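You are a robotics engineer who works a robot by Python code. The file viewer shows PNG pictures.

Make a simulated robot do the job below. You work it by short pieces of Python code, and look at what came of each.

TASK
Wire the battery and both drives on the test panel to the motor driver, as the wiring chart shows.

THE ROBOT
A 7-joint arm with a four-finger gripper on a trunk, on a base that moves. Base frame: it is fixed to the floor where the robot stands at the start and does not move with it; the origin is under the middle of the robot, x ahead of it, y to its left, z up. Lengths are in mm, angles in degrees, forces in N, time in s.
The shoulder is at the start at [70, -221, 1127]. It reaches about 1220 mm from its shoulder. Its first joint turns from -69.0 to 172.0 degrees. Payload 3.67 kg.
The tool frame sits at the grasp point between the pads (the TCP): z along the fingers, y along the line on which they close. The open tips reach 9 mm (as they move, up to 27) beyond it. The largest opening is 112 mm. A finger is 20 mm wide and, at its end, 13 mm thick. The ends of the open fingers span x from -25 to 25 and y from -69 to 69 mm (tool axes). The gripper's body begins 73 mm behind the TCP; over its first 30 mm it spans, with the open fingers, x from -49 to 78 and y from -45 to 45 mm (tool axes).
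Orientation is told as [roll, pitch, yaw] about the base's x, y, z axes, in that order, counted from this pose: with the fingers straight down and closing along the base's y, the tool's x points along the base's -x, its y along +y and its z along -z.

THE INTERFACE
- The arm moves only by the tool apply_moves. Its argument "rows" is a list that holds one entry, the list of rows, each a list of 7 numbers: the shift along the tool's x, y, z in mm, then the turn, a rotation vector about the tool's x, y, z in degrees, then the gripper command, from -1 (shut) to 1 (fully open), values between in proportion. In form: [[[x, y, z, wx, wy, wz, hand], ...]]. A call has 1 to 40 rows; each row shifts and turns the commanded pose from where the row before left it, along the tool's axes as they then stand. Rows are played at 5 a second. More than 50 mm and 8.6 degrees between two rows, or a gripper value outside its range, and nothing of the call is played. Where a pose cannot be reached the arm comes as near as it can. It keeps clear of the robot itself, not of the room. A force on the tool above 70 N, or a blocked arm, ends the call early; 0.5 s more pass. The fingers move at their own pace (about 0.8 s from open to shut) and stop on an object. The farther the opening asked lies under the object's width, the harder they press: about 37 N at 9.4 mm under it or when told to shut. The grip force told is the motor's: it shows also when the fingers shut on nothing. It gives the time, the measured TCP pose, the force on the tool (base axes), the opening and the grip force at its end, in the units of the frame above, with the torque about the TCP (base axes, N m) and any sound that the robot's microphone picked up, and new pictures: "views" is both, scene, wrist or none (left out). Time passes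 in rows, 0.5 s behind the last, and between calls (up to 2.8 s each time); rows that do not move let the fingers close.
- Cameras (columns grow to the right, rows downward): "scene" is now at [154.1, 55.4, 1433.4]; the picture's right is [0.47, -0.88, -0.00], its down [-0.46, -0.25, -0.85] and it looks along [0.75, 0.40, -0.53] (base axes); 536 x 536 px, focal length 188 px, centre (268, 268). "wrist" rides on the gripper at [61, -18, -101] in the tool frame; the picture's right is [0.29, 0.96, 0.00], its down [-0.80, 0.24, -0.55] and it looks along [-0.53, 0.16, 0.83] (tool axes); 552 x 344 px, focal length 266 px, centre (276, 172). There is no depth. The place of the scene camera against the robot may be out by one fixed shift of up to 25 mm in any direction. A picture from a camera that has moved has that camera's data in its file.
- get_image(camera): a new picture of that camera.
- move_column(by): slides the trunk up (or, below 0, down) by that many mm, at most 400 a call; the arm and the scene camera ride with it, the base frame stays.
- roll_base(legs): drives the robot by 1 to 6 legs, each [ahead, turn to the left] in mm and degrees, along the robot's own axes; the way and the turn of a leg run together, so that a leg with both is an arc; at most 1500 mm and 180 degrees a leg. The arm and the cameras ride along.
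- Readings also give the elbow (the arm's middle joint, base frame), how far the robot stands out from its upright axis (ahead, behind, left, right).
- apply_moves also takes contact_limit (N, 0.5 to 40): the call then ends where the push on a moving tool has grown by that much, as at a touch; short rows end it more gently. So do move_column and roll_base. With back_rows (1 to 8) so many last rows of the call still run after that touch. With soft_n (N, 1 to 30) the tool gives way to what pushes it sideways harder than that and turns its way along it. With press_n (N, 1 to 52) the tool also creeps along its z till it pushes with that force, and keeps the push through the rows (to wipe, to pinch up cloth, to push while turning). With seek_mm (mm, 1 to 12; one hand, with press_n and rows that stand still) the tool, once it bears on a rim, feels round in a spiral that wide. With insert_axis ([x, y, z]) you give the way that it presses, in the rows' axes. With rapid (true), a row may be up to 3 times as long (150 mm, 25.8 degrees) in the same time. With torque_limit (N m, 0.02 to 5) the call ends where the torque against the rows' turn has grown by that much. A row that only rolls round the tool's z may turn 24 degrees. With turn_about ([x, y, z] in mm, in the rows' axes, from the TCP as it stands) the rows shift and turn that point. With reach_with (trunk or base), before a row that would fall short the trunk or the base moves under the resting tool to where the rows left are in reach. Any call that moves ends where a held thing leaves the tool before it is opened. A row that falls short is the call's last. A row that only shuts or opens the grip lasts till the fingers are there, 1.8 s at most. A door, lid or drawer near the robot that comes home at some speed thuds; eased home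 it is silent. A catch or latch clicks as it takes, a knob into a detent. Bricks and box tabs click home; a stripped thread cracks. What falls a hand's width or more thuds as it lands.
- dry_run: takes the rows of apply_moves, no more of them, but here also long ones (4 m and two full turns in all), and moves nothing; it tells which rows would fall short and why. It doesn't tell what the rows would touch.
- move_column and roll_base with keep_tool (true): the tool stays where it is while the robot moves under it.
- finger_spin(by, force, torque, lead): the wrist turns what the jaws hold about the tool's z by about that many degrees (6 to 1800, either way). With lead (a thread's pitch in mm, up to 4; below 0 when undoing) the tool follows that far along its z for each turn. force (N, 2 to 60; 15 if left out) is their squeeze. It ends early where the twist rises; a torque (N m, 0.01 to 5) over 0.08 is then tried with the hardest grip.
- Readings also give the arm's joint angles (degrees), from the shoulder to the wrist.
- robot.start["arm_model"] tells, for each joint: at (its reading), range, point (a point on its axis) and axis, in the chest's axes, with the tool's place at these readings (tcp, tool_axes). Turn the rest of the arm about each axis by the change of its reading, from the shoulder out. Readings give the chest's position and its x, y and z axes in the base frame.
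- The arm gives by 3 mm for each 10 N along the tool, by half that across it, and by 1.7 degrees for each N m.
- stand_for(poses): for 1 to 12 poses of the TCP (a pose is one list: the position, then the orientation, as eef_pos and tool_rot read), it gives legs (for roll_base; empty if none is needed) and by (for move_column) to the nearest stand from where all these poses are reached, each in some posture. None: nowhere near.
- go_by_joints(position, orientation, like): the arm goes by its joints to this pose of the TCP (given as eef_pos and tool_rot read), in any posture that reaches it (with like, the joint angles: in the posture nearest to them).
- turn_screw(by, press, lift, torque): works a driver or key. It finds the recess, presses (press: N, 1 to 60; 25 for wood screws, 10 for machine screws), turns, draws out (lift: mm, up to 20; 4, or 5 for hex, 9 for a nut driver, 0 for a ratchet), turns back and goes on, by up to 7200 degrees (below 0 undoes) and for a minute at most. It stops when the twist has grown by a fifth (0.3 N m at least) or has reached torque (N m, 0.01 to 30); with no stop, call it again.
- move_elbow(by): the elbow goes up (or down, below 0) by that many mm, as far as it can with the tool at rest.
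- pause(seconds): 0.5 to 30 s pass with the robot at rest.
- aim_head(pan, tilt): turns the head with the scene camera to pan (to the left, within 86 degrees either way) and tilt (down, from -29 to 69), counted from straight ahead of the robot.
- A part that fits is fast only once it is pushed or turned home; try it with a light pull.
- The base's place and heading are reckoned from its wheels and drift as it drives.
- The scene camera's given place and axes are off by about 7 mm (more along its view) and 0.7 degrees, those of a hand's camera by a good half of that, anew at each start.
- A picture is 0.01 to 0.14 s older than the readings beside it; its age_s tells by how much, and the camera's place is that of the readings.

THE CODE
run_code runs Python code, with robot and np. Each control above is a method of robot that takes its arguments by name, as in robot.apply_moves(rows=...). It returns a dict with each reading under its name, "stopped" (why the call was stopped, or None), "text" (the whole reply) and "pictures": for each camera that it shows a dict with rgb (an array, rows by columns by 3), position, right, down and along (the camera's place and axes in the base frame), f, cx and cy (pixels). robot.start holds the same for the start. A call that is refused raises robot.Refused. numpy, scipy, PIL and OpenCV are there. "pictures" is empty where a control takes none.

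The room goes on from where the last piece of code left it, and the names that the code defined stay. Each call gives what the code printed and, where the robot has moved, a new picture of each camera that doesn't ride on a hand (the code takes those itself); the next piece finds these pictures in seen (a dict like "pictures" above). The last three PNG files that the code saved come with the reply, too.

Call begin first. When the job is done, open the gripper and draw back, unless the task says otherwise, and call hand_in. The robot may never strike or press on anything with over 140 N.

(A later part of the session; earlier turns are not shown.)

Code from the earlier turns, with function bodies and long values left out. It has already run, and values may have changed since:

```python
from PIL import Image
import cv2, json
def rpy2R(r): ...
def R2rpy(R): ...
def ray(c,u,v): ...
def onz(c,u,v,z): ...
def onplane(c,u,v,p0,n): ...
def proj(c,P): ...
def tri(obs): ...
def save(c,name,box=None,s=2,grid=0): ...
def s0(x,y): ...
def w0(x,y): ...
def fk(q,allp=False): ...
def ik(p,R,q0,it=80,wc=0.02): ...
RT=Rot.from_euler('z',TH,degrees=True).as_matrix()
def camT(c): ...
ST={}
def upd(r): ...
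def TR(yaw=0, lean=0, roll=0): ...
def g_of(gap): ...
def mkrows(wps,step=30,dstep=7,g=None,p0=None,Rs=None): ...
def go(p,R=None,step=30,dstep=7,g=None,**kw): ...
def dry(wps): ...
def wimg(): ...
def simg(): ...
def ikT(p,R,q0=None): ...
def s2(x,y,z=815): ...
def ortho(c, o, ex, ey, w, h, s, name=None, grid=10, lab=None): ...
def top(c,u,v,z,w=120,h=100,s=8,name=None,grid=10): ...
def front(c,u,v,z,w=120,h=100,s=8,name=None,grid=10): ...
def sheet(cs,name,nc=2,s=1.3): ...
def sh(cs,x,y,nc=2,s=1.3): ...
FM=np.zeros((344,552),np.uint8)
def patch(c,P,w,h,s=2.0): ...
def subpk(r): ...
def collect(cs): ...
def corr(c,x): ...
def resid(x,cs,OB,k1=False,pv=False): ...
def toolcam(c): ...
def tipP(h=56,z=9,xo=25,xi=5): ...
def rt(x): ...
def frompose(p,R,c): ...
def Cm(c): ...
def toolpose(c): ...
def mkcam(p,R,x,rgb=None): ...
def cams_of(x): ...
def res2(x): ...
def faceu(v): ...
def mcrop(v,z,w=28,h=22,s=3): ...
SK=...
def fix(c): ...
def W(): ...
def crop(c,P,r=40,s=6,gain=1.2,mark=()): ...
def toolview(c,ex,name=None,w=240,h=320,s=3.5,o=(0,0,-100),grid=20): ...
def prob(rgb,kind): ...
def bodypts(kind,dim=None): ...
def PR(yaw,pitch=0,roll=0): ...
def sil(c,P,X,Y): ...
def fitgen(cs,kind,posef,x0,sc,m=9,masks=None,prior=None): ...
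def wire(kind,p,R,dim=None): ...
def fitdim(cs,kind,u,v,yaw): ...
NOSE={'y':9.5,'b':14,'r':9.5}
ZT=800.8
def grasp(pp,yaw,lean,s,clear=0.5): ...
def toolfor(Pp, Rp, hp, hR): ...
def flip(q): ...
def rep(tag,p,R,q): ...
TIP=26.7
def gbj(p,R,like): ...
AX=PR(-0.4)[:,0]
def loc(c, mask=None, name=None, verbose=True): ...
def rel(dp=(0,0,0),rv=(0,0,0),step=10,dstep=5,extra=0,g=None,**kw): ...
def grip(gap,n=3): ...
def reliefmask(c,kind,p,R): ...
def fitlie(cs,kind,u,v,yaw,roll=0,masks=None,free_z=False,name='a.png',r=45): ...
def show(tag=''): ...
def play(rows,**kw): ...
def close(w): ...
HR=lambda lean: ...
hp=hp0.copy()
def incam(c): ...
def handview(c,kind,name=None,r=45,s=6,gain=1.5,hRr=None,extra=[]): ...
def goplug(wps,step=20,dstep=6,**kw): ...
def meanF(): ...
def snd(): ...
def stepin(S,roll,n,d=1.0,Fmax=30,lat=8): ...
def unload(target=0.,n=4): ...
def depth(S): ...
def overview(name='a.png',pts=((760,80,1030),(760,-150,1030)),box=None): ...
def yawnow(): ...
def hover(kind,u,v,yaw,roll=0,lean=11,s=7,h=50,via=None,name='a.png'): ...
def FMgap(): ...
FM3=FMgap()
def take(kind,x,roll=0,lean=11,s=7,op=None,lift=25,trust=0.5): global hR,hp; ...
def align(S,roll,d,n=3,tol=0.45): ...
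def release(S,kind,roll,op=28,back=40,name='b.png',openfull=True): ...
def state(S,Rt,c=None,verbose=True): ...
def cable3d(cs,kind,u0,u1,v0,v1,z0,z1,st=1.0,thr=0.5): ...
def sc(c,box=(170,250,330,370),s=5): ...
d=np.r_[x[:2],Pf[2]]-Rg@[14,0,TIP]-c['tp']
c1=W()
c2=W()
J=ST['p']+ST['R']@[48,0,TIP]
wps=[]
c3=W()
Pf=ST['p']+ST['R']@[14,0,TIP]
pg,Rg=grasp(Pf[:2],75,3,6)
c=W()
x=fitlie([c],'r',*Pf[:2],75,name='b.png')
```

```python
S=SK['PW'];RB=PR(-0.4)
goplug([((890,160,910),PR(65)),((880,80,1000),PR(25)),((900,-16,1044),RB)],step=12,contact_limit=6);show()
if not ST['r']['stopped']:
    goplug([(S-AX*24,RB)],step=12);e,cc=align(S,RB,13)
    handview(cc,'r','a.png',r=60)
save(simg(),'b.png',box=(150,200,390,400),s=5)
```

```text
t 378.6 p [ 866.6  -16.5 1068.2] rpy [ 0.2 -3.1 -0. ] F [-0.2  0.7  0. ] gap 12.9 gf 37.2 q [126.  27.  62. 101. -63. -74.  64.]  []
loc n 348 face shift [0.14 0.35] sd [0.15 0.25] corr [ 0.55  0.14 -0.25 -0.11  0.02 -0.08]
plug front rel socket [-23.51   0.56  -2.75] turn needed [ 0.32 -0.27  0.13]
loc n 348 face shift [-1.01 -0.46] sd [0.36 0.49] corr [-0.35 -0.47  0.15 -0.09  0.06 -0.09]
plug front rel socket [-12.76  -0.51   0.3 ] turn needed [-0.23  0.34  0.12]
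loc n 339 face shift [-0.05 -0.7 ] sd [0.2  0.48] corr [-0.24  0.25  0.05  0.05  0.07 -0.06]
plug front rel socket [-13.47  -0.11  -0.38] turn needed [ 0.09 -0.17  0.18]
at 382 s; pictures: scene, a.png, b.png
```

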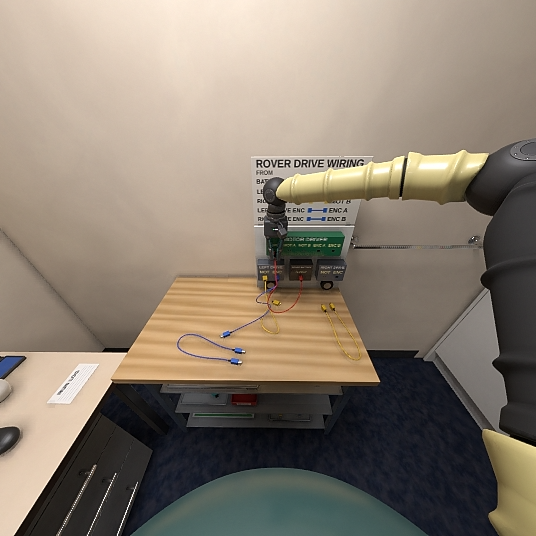

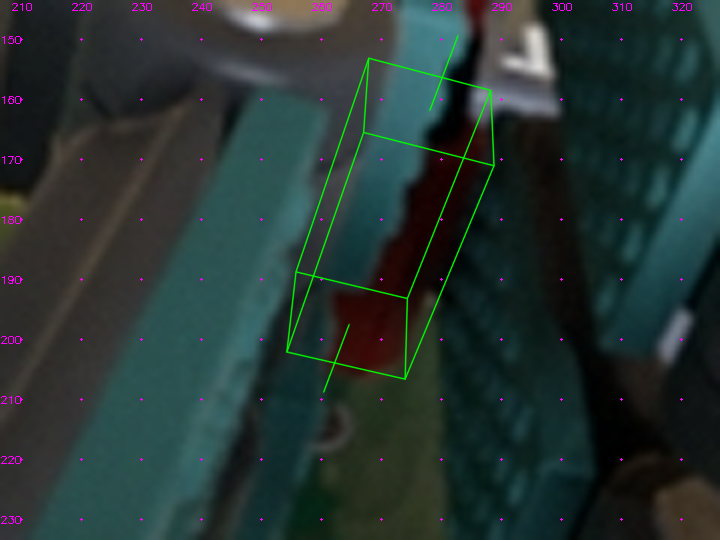

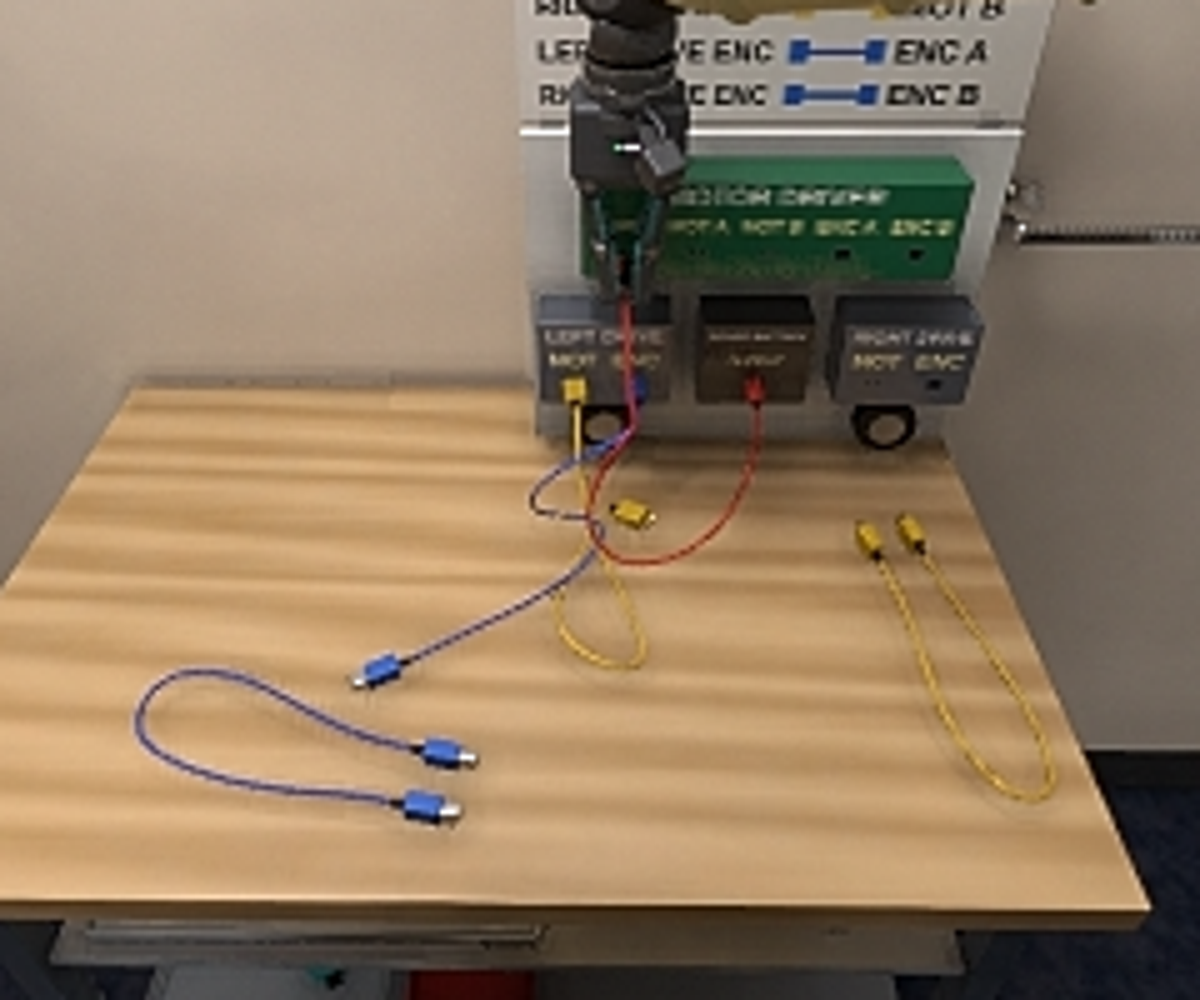

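```python
def insert(S,Rt,kind,Fmax=18):
    rel(AX*(NOSE[kind]+2.5),step=0.8,contact_limit=4);show('push');e,rv,cc=state(S,Rt)
    if e[0]>-NOSE[kind]+1.2: cc=stepin(S,0,15,d=1.3,Fmax=Fmax,lat=7)
    handview(cc,kind,'a.png',r=60)
insert(S,RB,'r')
```

```text
push t 383.6 p [ 928.3  -15.2 1067.1] rpy [-0.1 -2.9 -0.4] F [ 0.1  2.3 -0.5] gap 12.9 gf 36.9 q [123.  24.  62.  92. -62. -76.  58.] stopped in row 6: the force on the tool changed by as much as was aske []
loc n 351 face shift [-0.17  0.77] sd [0.13 0.21] corr [ 0.35 -0.23  0.36 -0.08  0.01 -0.05]
plug front rel socket [-10.65  -0.09   0.23] turn needed [ 0.2  -0.15  0.01]
at 384 s; pictures: scene, a.png
```

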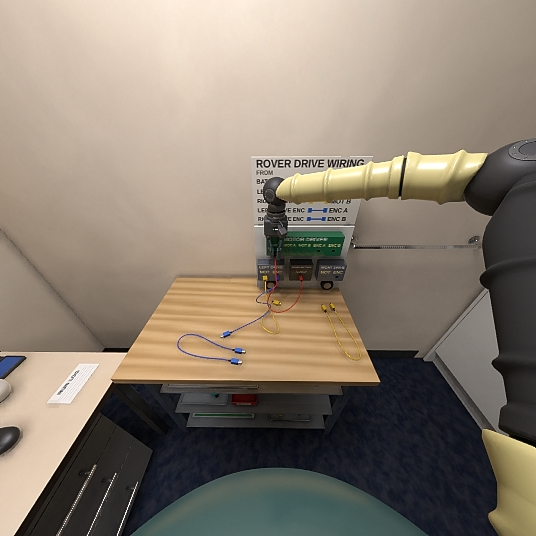

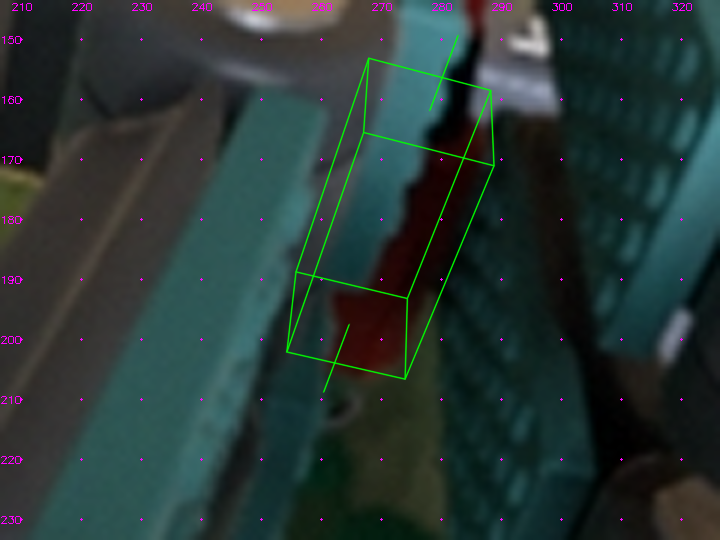

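```python
cc=stepin(S,0,4,d=0.8,Fmax=7,lat=4);print(RT.T@ST['r']['elbow'])
handview(cc,'r','a.png',r=30,s=12,gain=2.5,extra=[[ (np.array(p)-cc['tp'])@cc['tR'] for p in [S+[0,4.2*np.cos(t),4.2*np.sin(t)] for t in np.linspace(0,6.29,20)]]])
```

```text
0 e [-10.63  -0.1    0.21] F [0.  1.7 0.4] M [ 0.05 -0.02  0.08] 12.9 [] None
1 e [-9.84 -0.08  0.19] F [-1.2  2.   0.5] M [0.03 0.03 0.06] 12.9 [] None
2 e [-9.21 -0.05  0.23] F [-2.3  0.9  0.7] M [0.04 0.04 0.03] 12.9 [] None
3 e [-8.66 -0.07  0.23] F [-3.2  1.3  0.5] M [0.02 0.03 0.05] 12.9 [] None
[ 638.34  -394.125 1374.5  ]
at 386 s; pictures: scene, a.png
```

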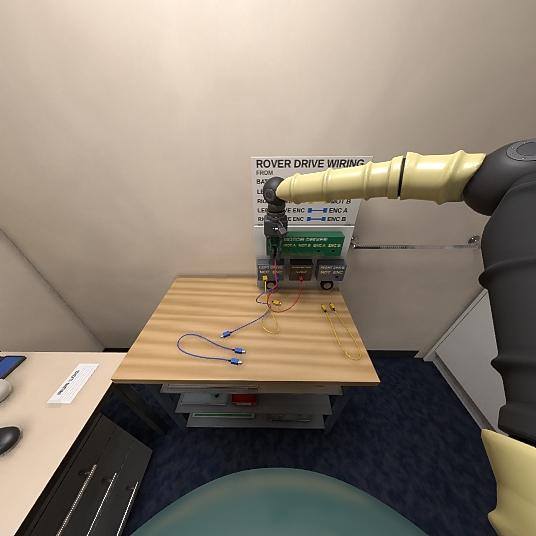

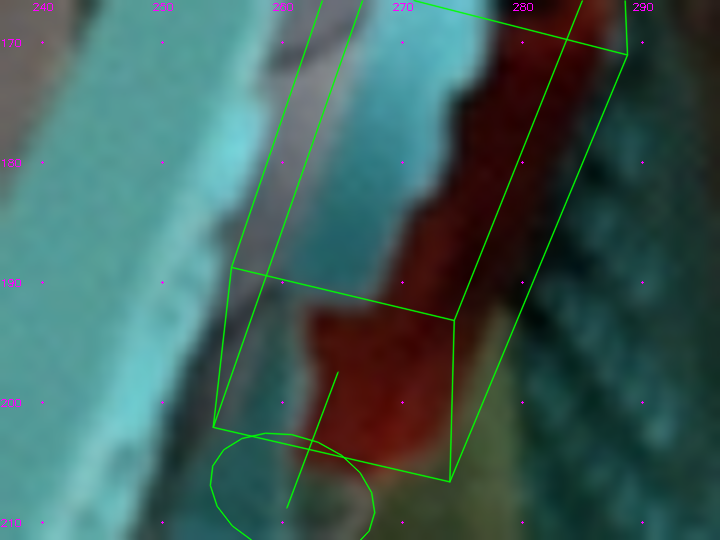

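```python
rel((0,0.3,0));cc=stepin(S,0,15,d=1.3,Fmax=18,lat=7)
```

```text
0 e [-7.24 -0.01  0.25] F [-4.9  0.6  0.1] M [-0.02  0.12  0.02] 12.9 [] None
1 e [-6.86 -0.02  0.25] F [-6.4  0.9 -0.2] M [0.05 0.15 0.02] 12.9 [] None
2 e [-6.1  -0.03  0.3 ] F [-9.   1.2 -0.2] M [0.03 0.23 0.04] 12.9 [] None
3 e [-5.52 -0.03  0.27] F [-10.5   0.9  -0.6] M [0.02 0.26 0.02] 12.9 [] None
4 e [-3.58 -0.01  0.3 ] F [-8.8  1.  -1. ] M [0.04 0.23 0.06] 12.9 [] None
5 e [-2.59  0.02  0.3 ] F [-9.1  1.1 -0.2] M [0.02 0.2  0.  ] 12.9 ['heard: snap'] None
6 e [-1.13 -0.02  0.24] F [-9.7  0.6 -0.5] M [0.   0.22 0.04] 12.9 [] None
7 e [-1.14  0.02  0.31] F [-14.    0.   -0.1] M [0.01 0.29 0.  ] 12.9 [] None
8 e [-1.1   0.05  0.33] F [-17.   -0.2  -0.4] M [ 0.02  0.34 -0.05] 12.9 [] None
9 e [-0.98  0.01  0.27] F [-20.3  -0.2  -0.9] M [0.   0.41 0.01] 12.9 [] None
at 394 s; pictures: scene
```

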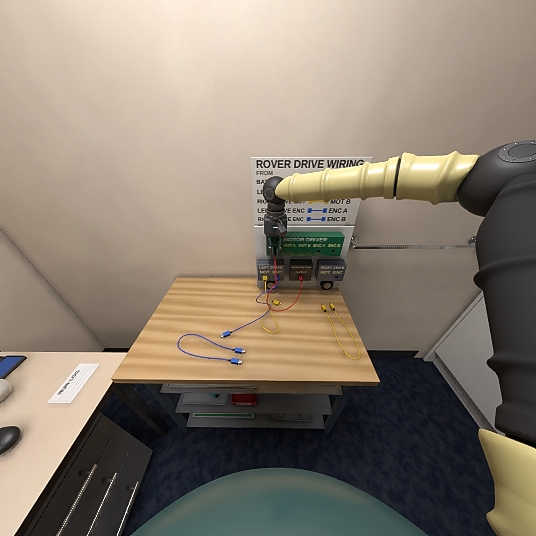

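```python
release(S,'r',0)
go((780,-30,1110),TR(0,0));go((760,20,960),TR(0,0));c1=W();go((780,-110,940),TR(40,10));c2=W();show()
Image.fromarray(np.hstack([top(c,830,10,804,w=220,h=260,s=3.6,grid=20) for c in(c1,c2)])).save('c.png');sheet([c1,c2],'a.png',s=1.5)
```

```text
pull [2.6 0.9 0.7] moved [ 0.05 -0.   -0.04] []
off t 409.6 p [ 937.   -14.6 1107. ] rpy [-0.3 -2.9 -0.7] F [-0.6  0.  -0.2] gap 27.6 gf 0.1 q [125.  23.  62.  88. -60. -79.  56.]  []
loc n 459 face shift [0.43 0.11] sd [0.39 0.56] corr [ 0.17  0.37 -0.22 -0.05 -0.02  0.08]
 t 415.4 p [ 779.8 -110.5  939.7] rpy [ -0.3 -10.1  40.3] F [-0.2  0.1 -0.5] gap 111.3 gf 0.0 q [122.  44.  56. 123. -82. -61.  33.]  []
at 415 s; pictures: scene, b.png, c.png, a.png
```

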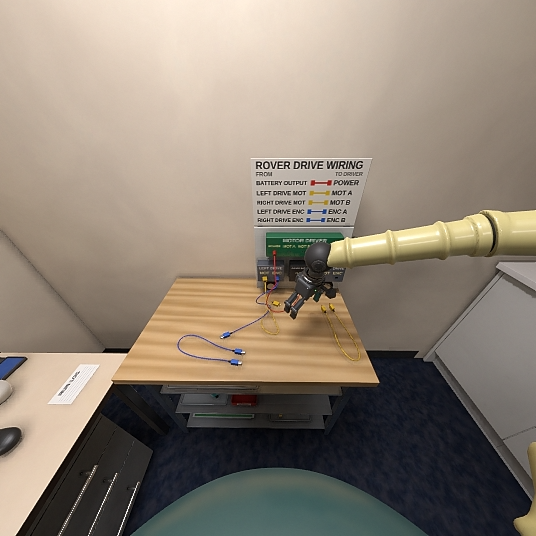

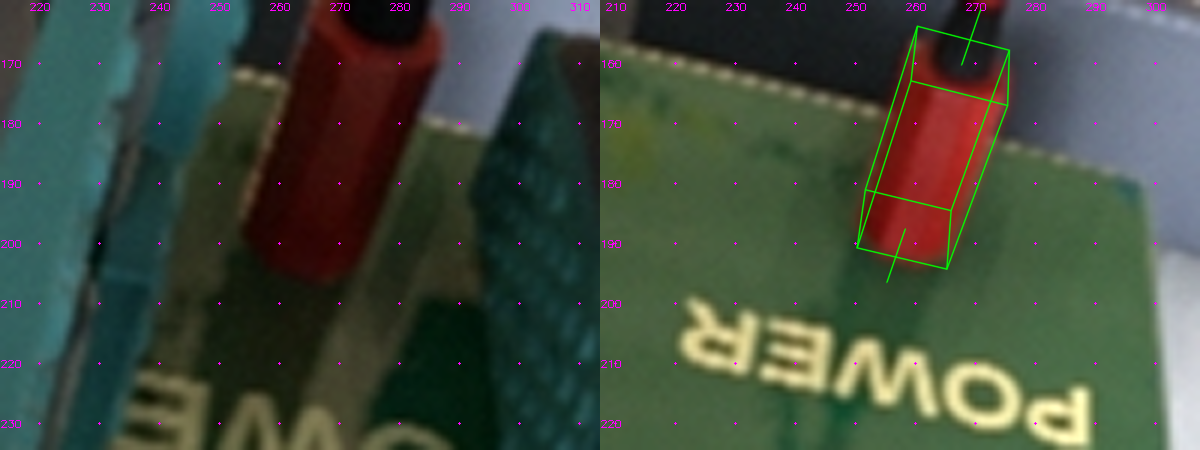

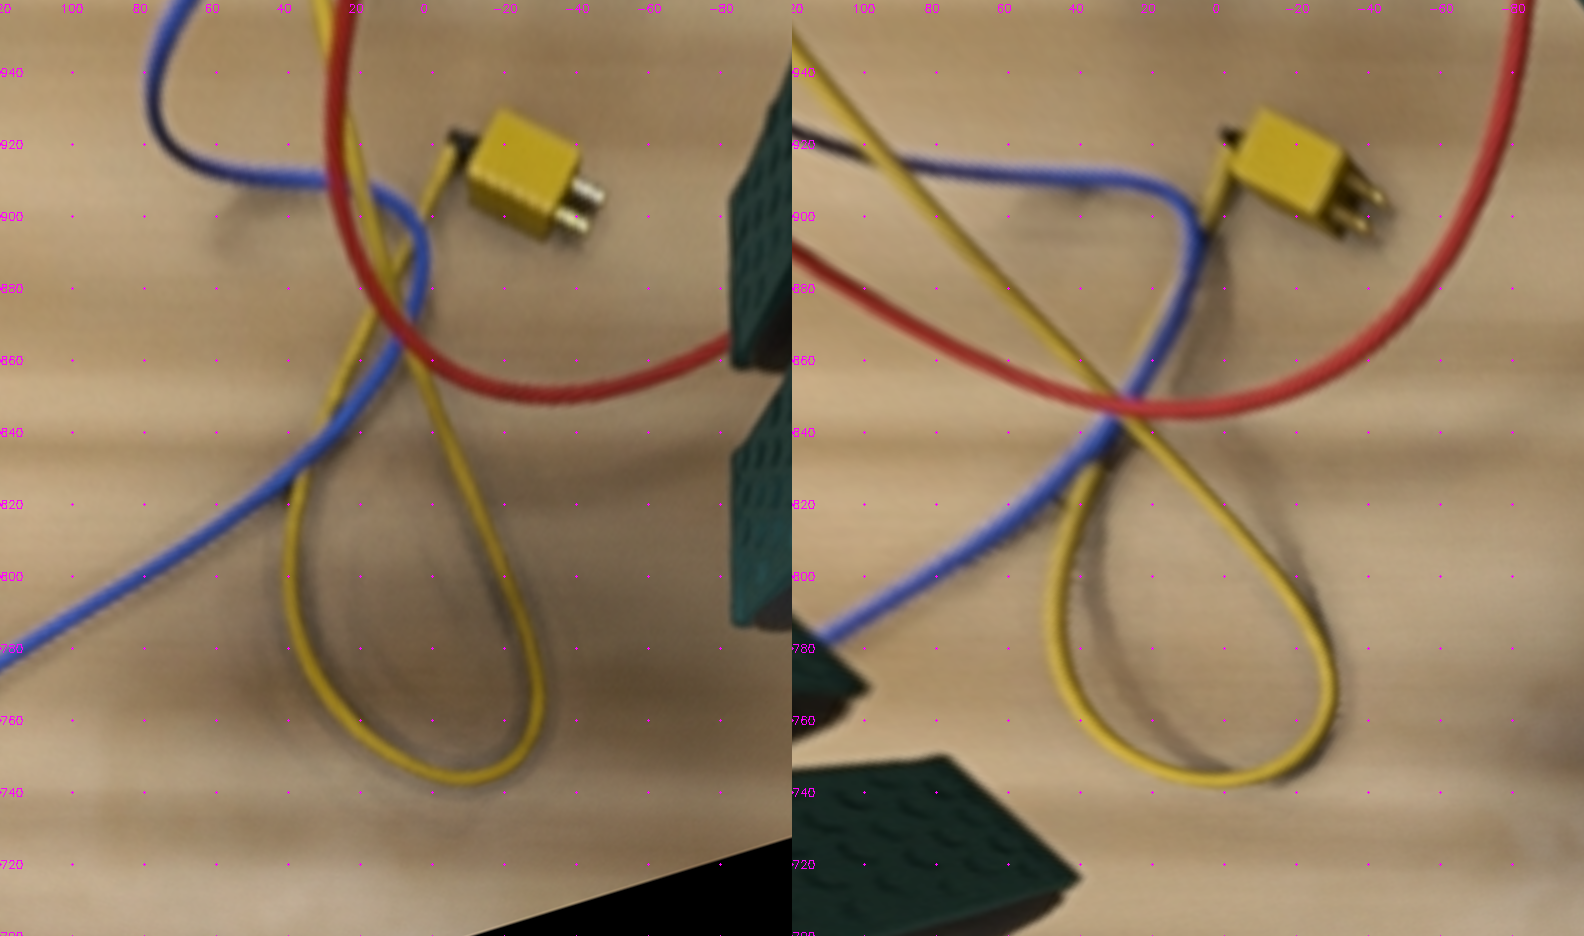

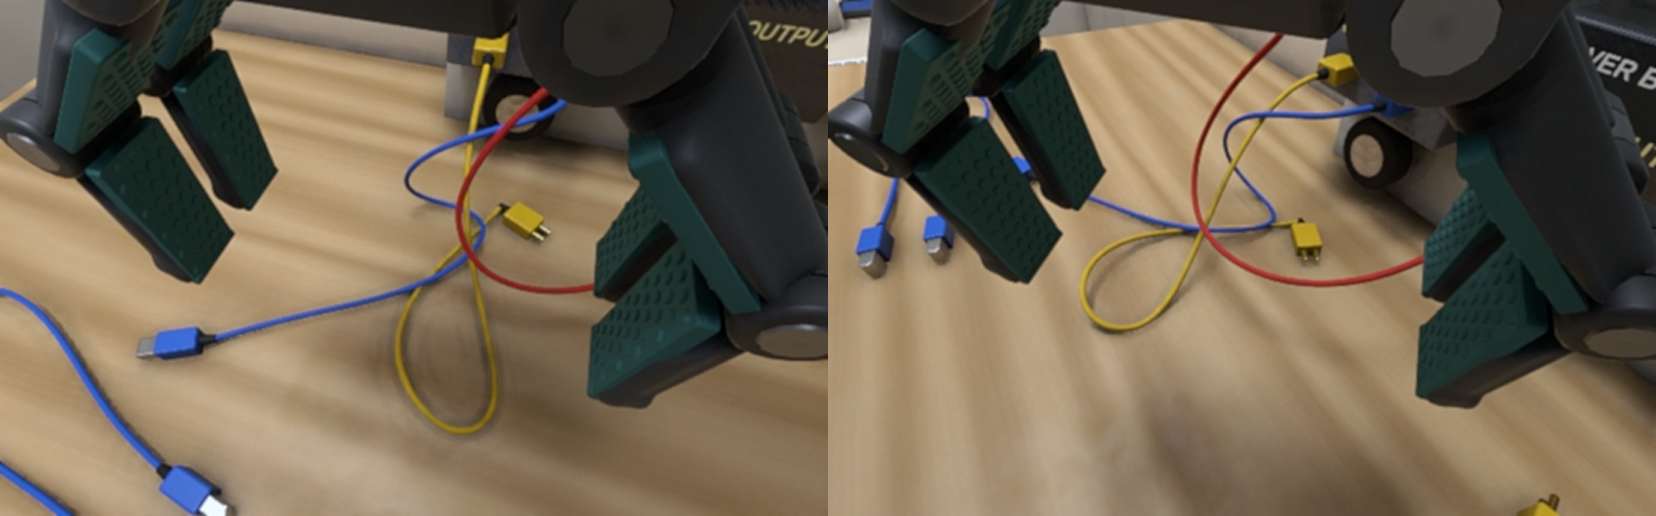

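```python
go((770,10,930),TR(12,0),g=g_of(34));Rg=TR(12,0);pg=np.array([783,35,ZT+TIP]);go(pg+[0,0,25],Rg,step=12);c=W();save(c,'b.png',s=2);show()
```

```text
t 418.6 p [784.2  35.  852.1] rpy [ 0.1 -0.3 12.4] F [-0.2 -0.5 -0.8] gap 34.0 gf 0.1 q [114.  21.  55. 111. -76. -59.  68.]  []
at 419 s; pictures: scene, b.png
```

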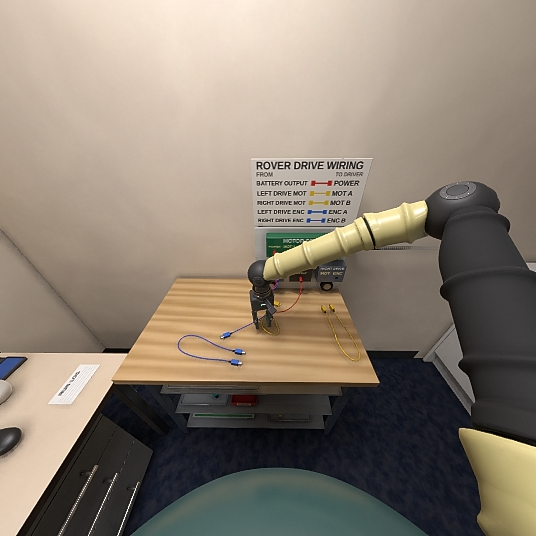

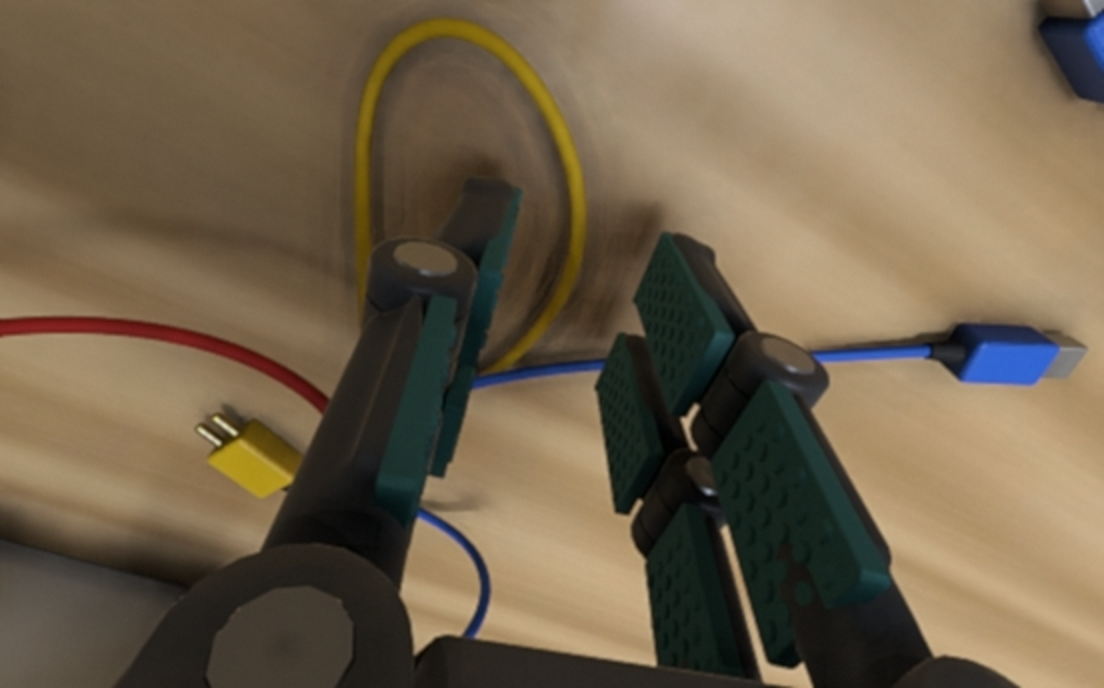

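```python
rel((-5,-1,-20),step=5);rel((0,0,-8),step=1,contact_limit=2.5);show();rel((0,0,0.7));close(4);show()
rel((0,0,5));rel((-60,-20,0),step=6,contact_limit=5);show();s1=simg();rel((-85,-60,0),step=6,contact_limit=5);show();s2_=simg()
sheet([sc(s1,box=(190,250,350,390)),sc(s2_,box=(190,250,350,390))],'a.png',s=1);c=W();save(c,'b.png',s=2)
```

```text
t 422.0 p [780.1  34.6 828.2] rpy [ 0.1 -0.3 12.4] F [-0.5  0.2 -0.3] gap 34.0 gf 0.1 q [113.  21.  54. 112. -78. -58.  70.] stopped in row 7: the force on the tool changed by as much as was aske []
 t 424.6 p [779.7  34.3 828.7] rpy [ 0.2 -0.3 12.4] F [ 0.4  1.1 -0.4] gap 2.2 gf 36.9 q [113.  21.  54. 112. -78. -58.  69.]  ['mean force: [-0.05, -0.18, 0.06]']
 t 428.0 p [719.9  13.3 833.5] rpy [ 0.2 -0.3 12.4] F [ 0.5  0.4 -0.7] gap 2.2 gf 36.5 q [116.  23.  53. 121. -81. -56.  76.]  []
 t 429.8 p [703.6   3.1 833.3] rpy [ 0.  -0.3 12.4] F [ 1.9 -0.   0.9] gap 2.2 gf 36.8 q [117.  24.  52. 123. -82. -55.  77.] stopped in row 5: the force on the tool changed by as much as was aske []
at 430 s; pictures: scene, a.png, b.png
```

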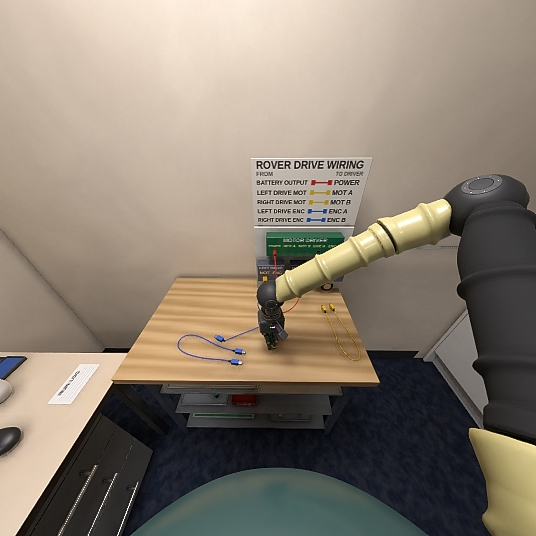

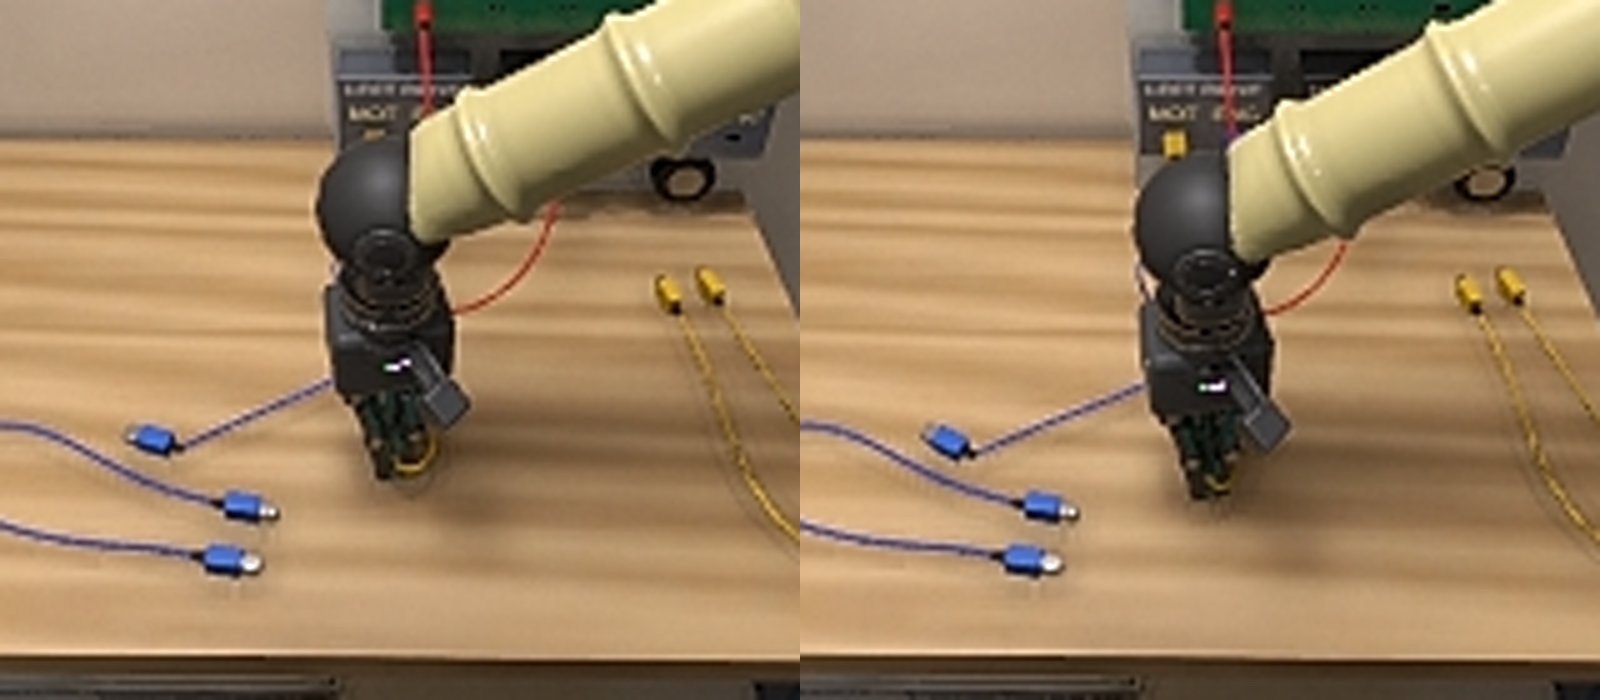

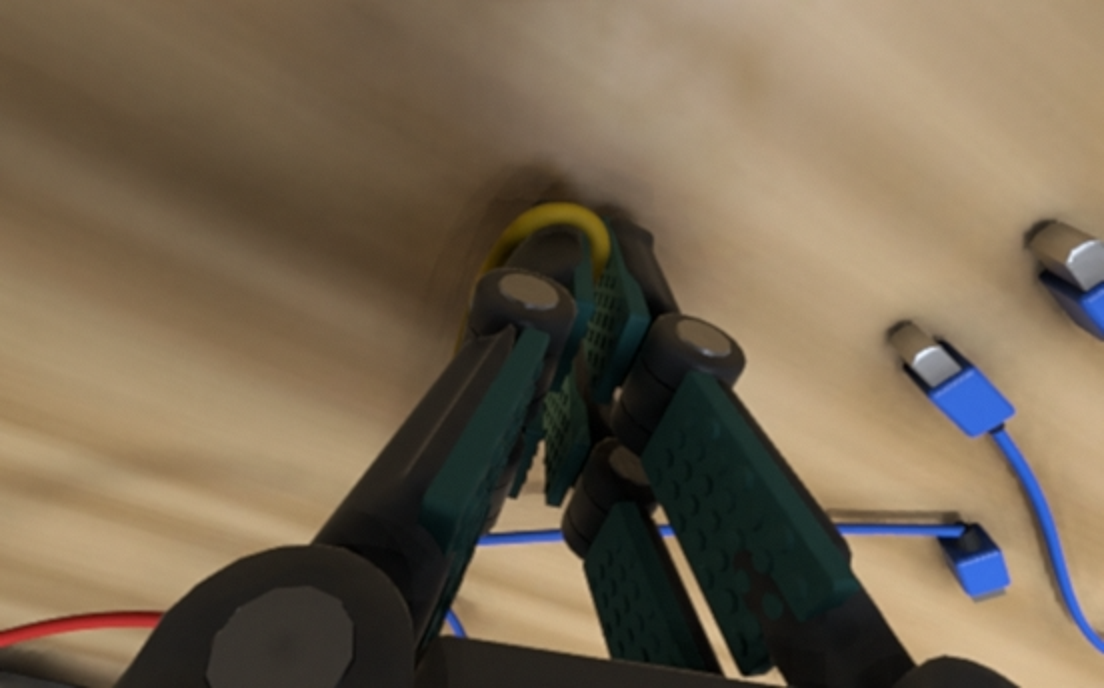

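```python
rel((18,0,0),step=6);grip(24,4);rel((0,0,70),step=10);go((740,10,960),TR(0,0),g=1);c1=W();go((750,-120,940),TR(40,10));c2=W();show()
Image.fromarray(np.hstack([top(c,800,20,806,w=220,h=260,s=3.6,grid=20) for c in(c1,c2)])).save('c.png');sheet([c1,c2],'a.png',s=1.5)
```

```text
t 436.4 p [ 751.  -118.6  940.4] rpy [-0.2 -9.6 39.9] F [-0.8 -0.  -0.6] gap 111.6 gf 0.1 q [125.  45.  54. 127. -82. -60.  35.]  []
at 436 s; pictures: scene, c.png, a.png
```

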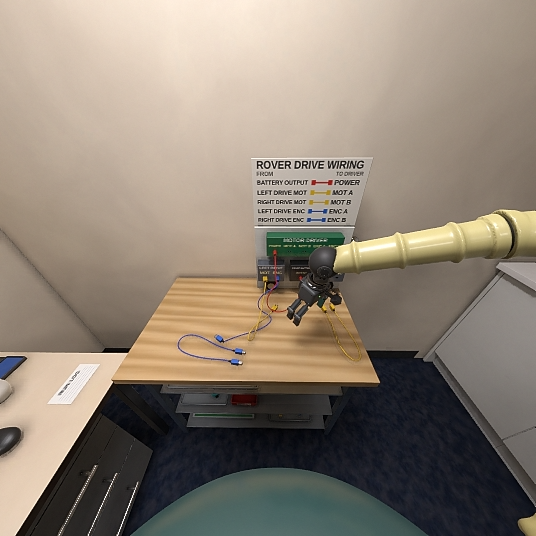

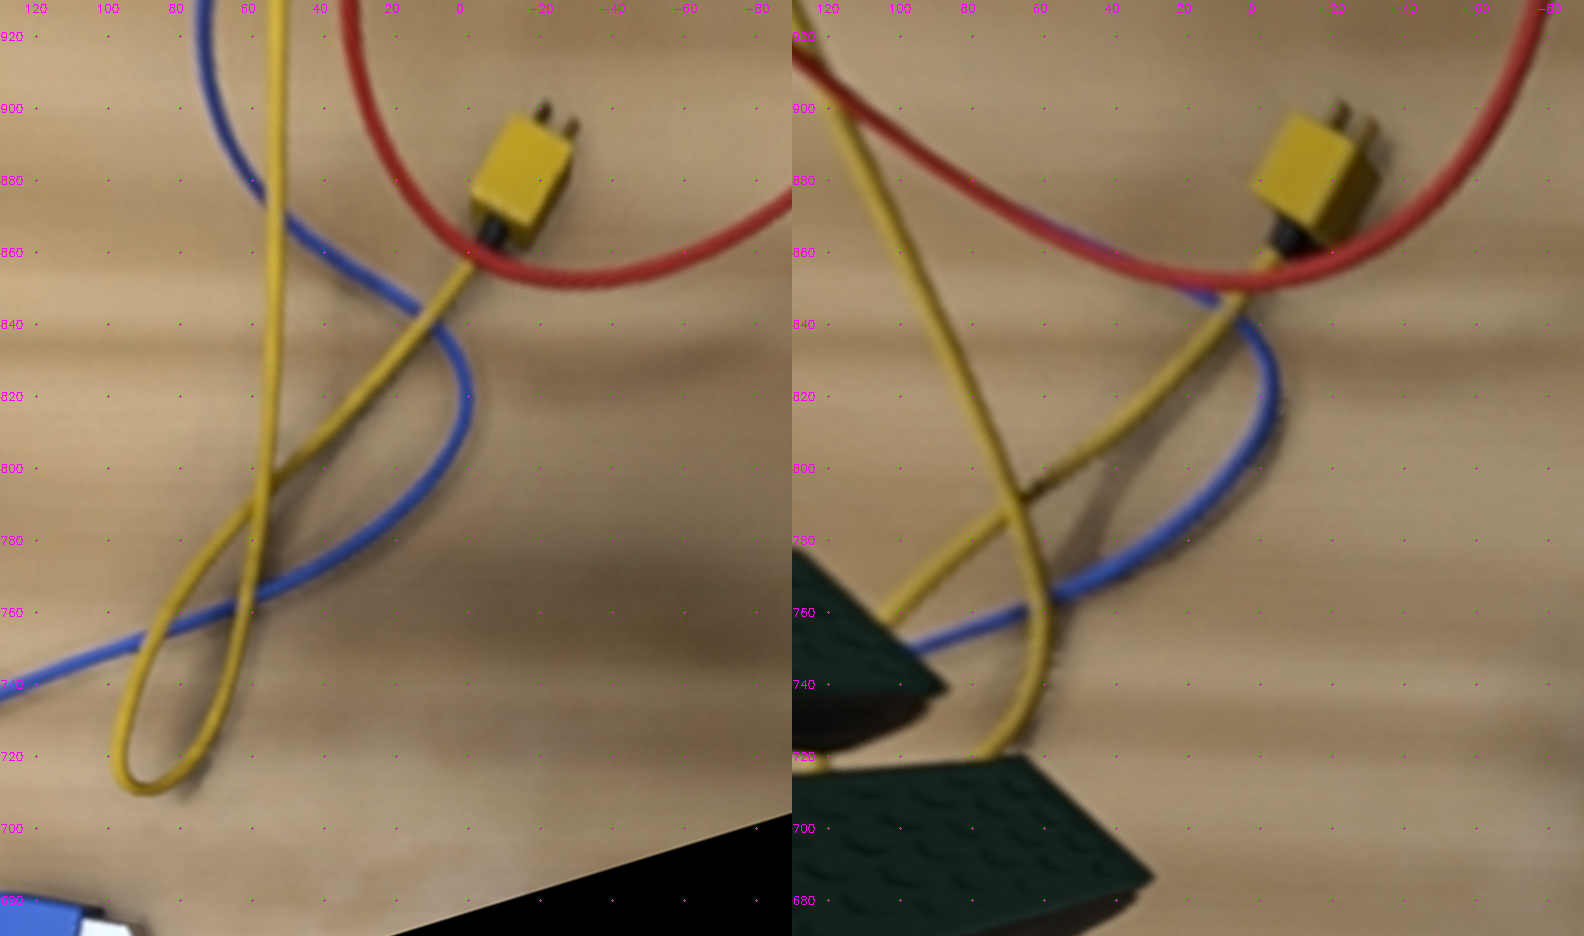

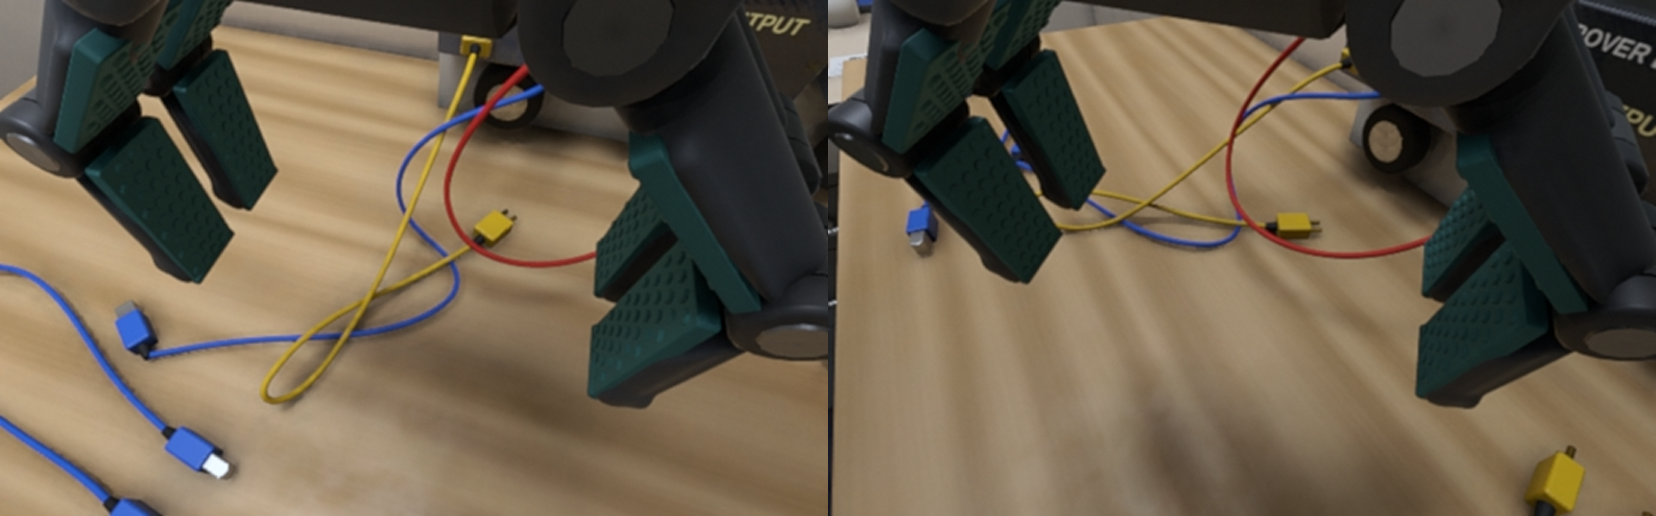

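```python
go((740,-20,930),TR(0,30));c3=W();go((760,130,930),TR(-45,25));c4=W();go((740,-20,1000),TR(10,20));c5=W();show()
def cloud(cs,kind,box,st=2.0,thr=0.75):
    U,V,Z=np.meshgrid(np.arange(box[0],box[1],st),np.arange(box[2],box[3],st),np.arange(box[4],box[5],st),indexing='ij');P=np.stack([U,V,Z],-1).reshape(-1,3).astype(np.float32);sc=np.zeros(len(P));n=np.zeros(len(P))
    for c in cs:
        uv=proj(c,P);ok=(uv[:,0]>0)&(uv[:,0]<551)&(uv[:,1]>0)&(uv[:,1]<343);i=np.clip(np.round(uv).astype(int),0,[551,343]);ok&=FM[i[:,1],i[:,0]]==0
        m=cv2.dilate((prob(c['rgb'],kind)>0.5).astype(np.uint8),np.ones((5,5)));sc+=m[i[:,1],i[:,0]]*ok;n+=ok
    return P[(n>=3)&(sc/np.maximum(n,1)>thr)]
def plot3(cs,box,name='a.png',s=3,extra=None):
    T=np.full((int((box[1]-box[0])*s),int((box[3]-box[2])*s),3),255,np.uint8);Sd=np.full((int((box[1]-box[0])*s),int((box[5]-box[4])*s),3),235,np.uint8)
    L=[(cloud(cs,k,box,thr=0.79),col) for k,col in(('y',(200,160,0)),('b',(0,0,255)),('r',(255,0,0)))]
    if extra is not None: L.append((extra,(0,150,0)))
    for P,col in L:
        for p in P: cv2.circle(T,(int((box[3]-p[1])*s),int((box[1]-p[0])*s)),2,col,-1);cv2.circle(Sd,(int((p[2]-box[4])*s),int((box[1]-p[0])*s)),2,col,-1)
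    for u in range(box[0],box[1],20):
        y=int((box[1]-u)*s);cv2.putText(T,str(u),(0,y+4),0,.4,(0,0,0))
        for v in range(box[2],box[3],20): cv2.circle(T,(int((box[3]-v)*s),y),1,(0,0,0),-1)
        for z in range(box[4],box[5],20): cv2.circle(Sd,(int((z-box[4])*s),y),1,(0,0,0),-1)
    for v in range(box[2],box[3],20): cv2.putText(T,str(v),(int((box[3]-v)*s)-10,12),0,.4,(0,0,0))
    for z in range(box[4],box[5],20): cv2.putText(Sd,str(z),(int((z-box[4])*s)-10,12),0,.4,(0,0,0))
    Image.fromarray(np.hstack([T,Sd])).save(name)
plot3([c1,c2,c3,c4,c5],(700,960,-160,120,800,1060));sheet([c3,c4],'b.png',s=1.5)
```

```text
t 442.2 p [739.4 -19.7 999.6] rpy [  0.  -20.   10.3] F [-0.1  0.8 -0.3] gap 111.6 gf 0.1 q [122.  36.  67. 130. -92. -68.  83.]  []
at 442 s; pictures: scene, a.png, b.png
```

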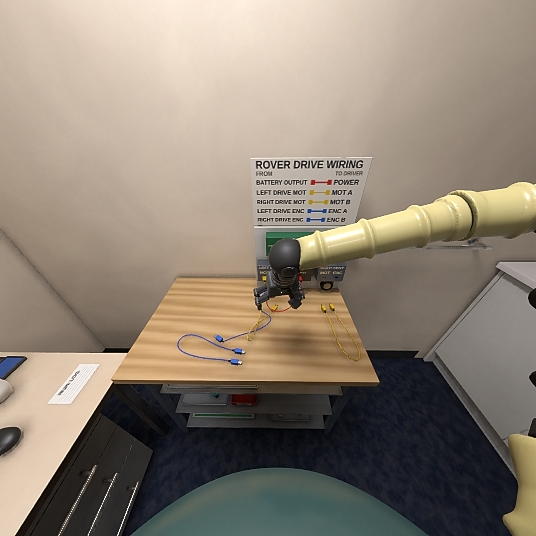

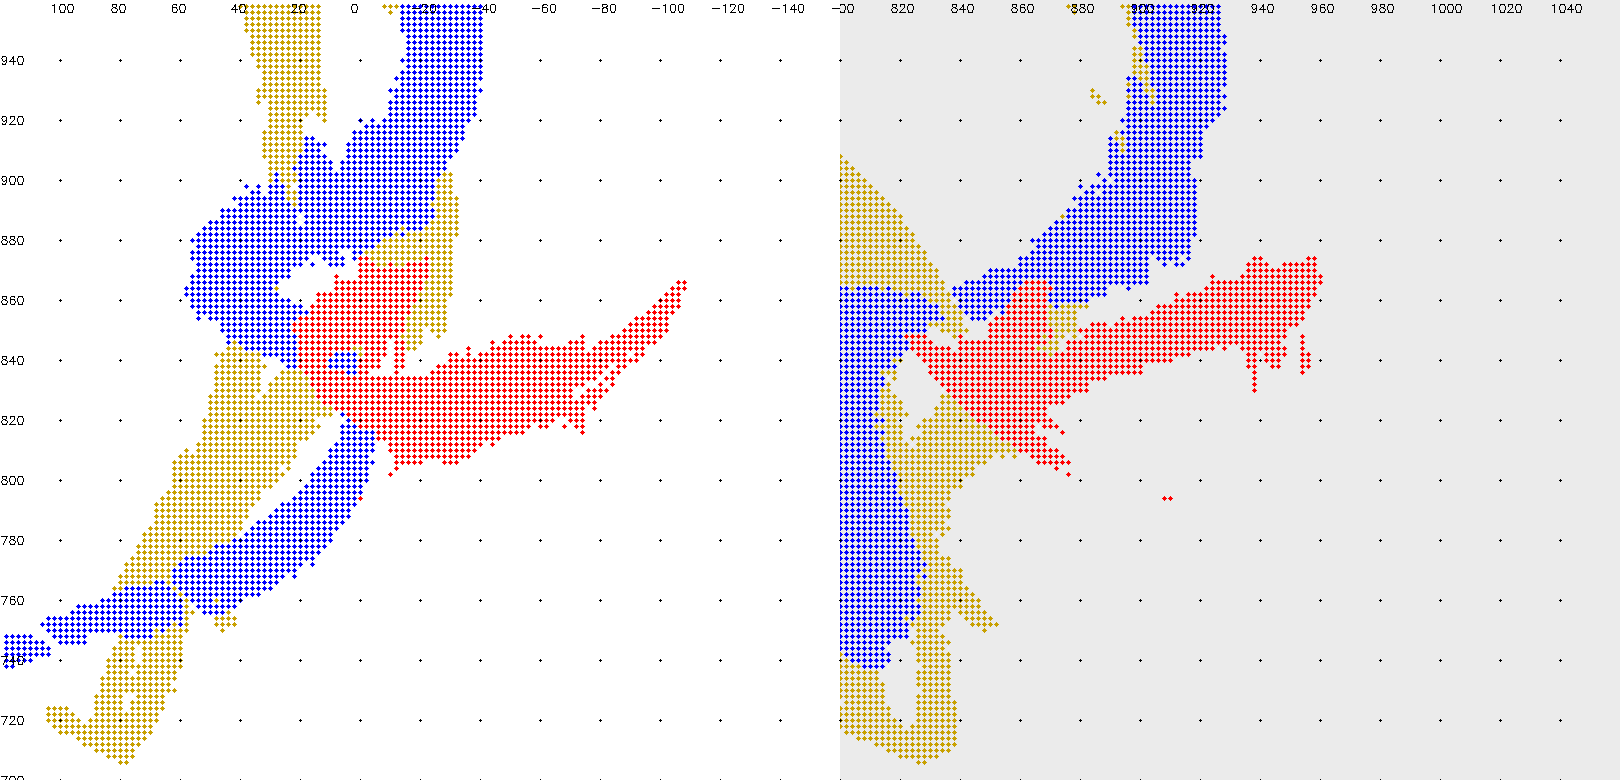

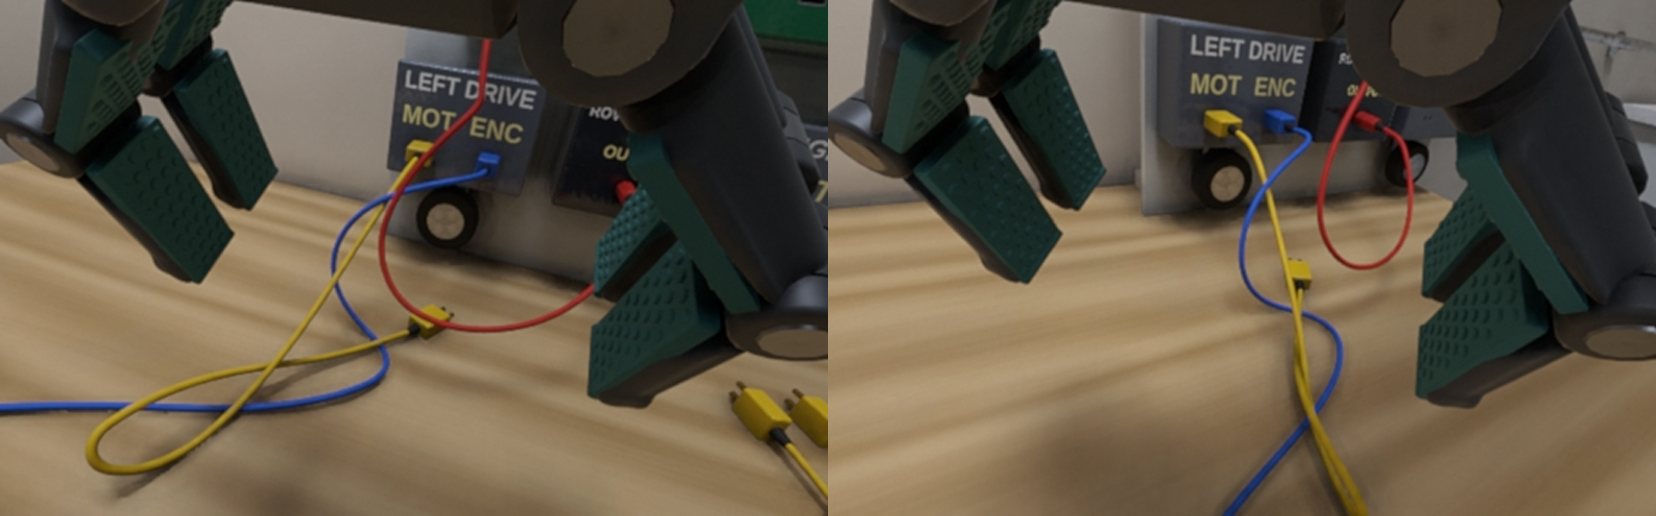

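```python
Rg=TR(-42,0);yv=Rg@[0,1,0];pg=np.array([818,30,819+TIP])
go((770,-10,960),Rg,g=g_of(20));go(pg-yv*30+[-8,0,40],Rg,step=12);go(pg-yv*30,Rg,step=5,contact_limit=4);show();ca=W()
go(pg,Rg,step=4,contact_limit=4);show();cb=W()
Image.fromarray(np.hstack([cv2.resize(c['rgb'],None,fx=1.5,fy=1.5) for c in(ca,cb)])).save('a.png')
```

```text
t 448.3 p [798.1   6.8 847. ] rpy [ -0.1   0.1 -42. ] F [ 0.4 -0.7 -0.5] gap 19.8 gf 0.1 q [109.  27.  61. 111. -81. -66. 121.]  []
 t 450.2 p [817.5  29.7 844.5] rpy [ -0.1   0.1 -42.1] F [-0.6  0.2 -0.6] gap 19.8 gf 0.0 q [108.  24.  62. 107. -79. -66. 120.]  []
at 450 s; pictures: scene, a.png
```

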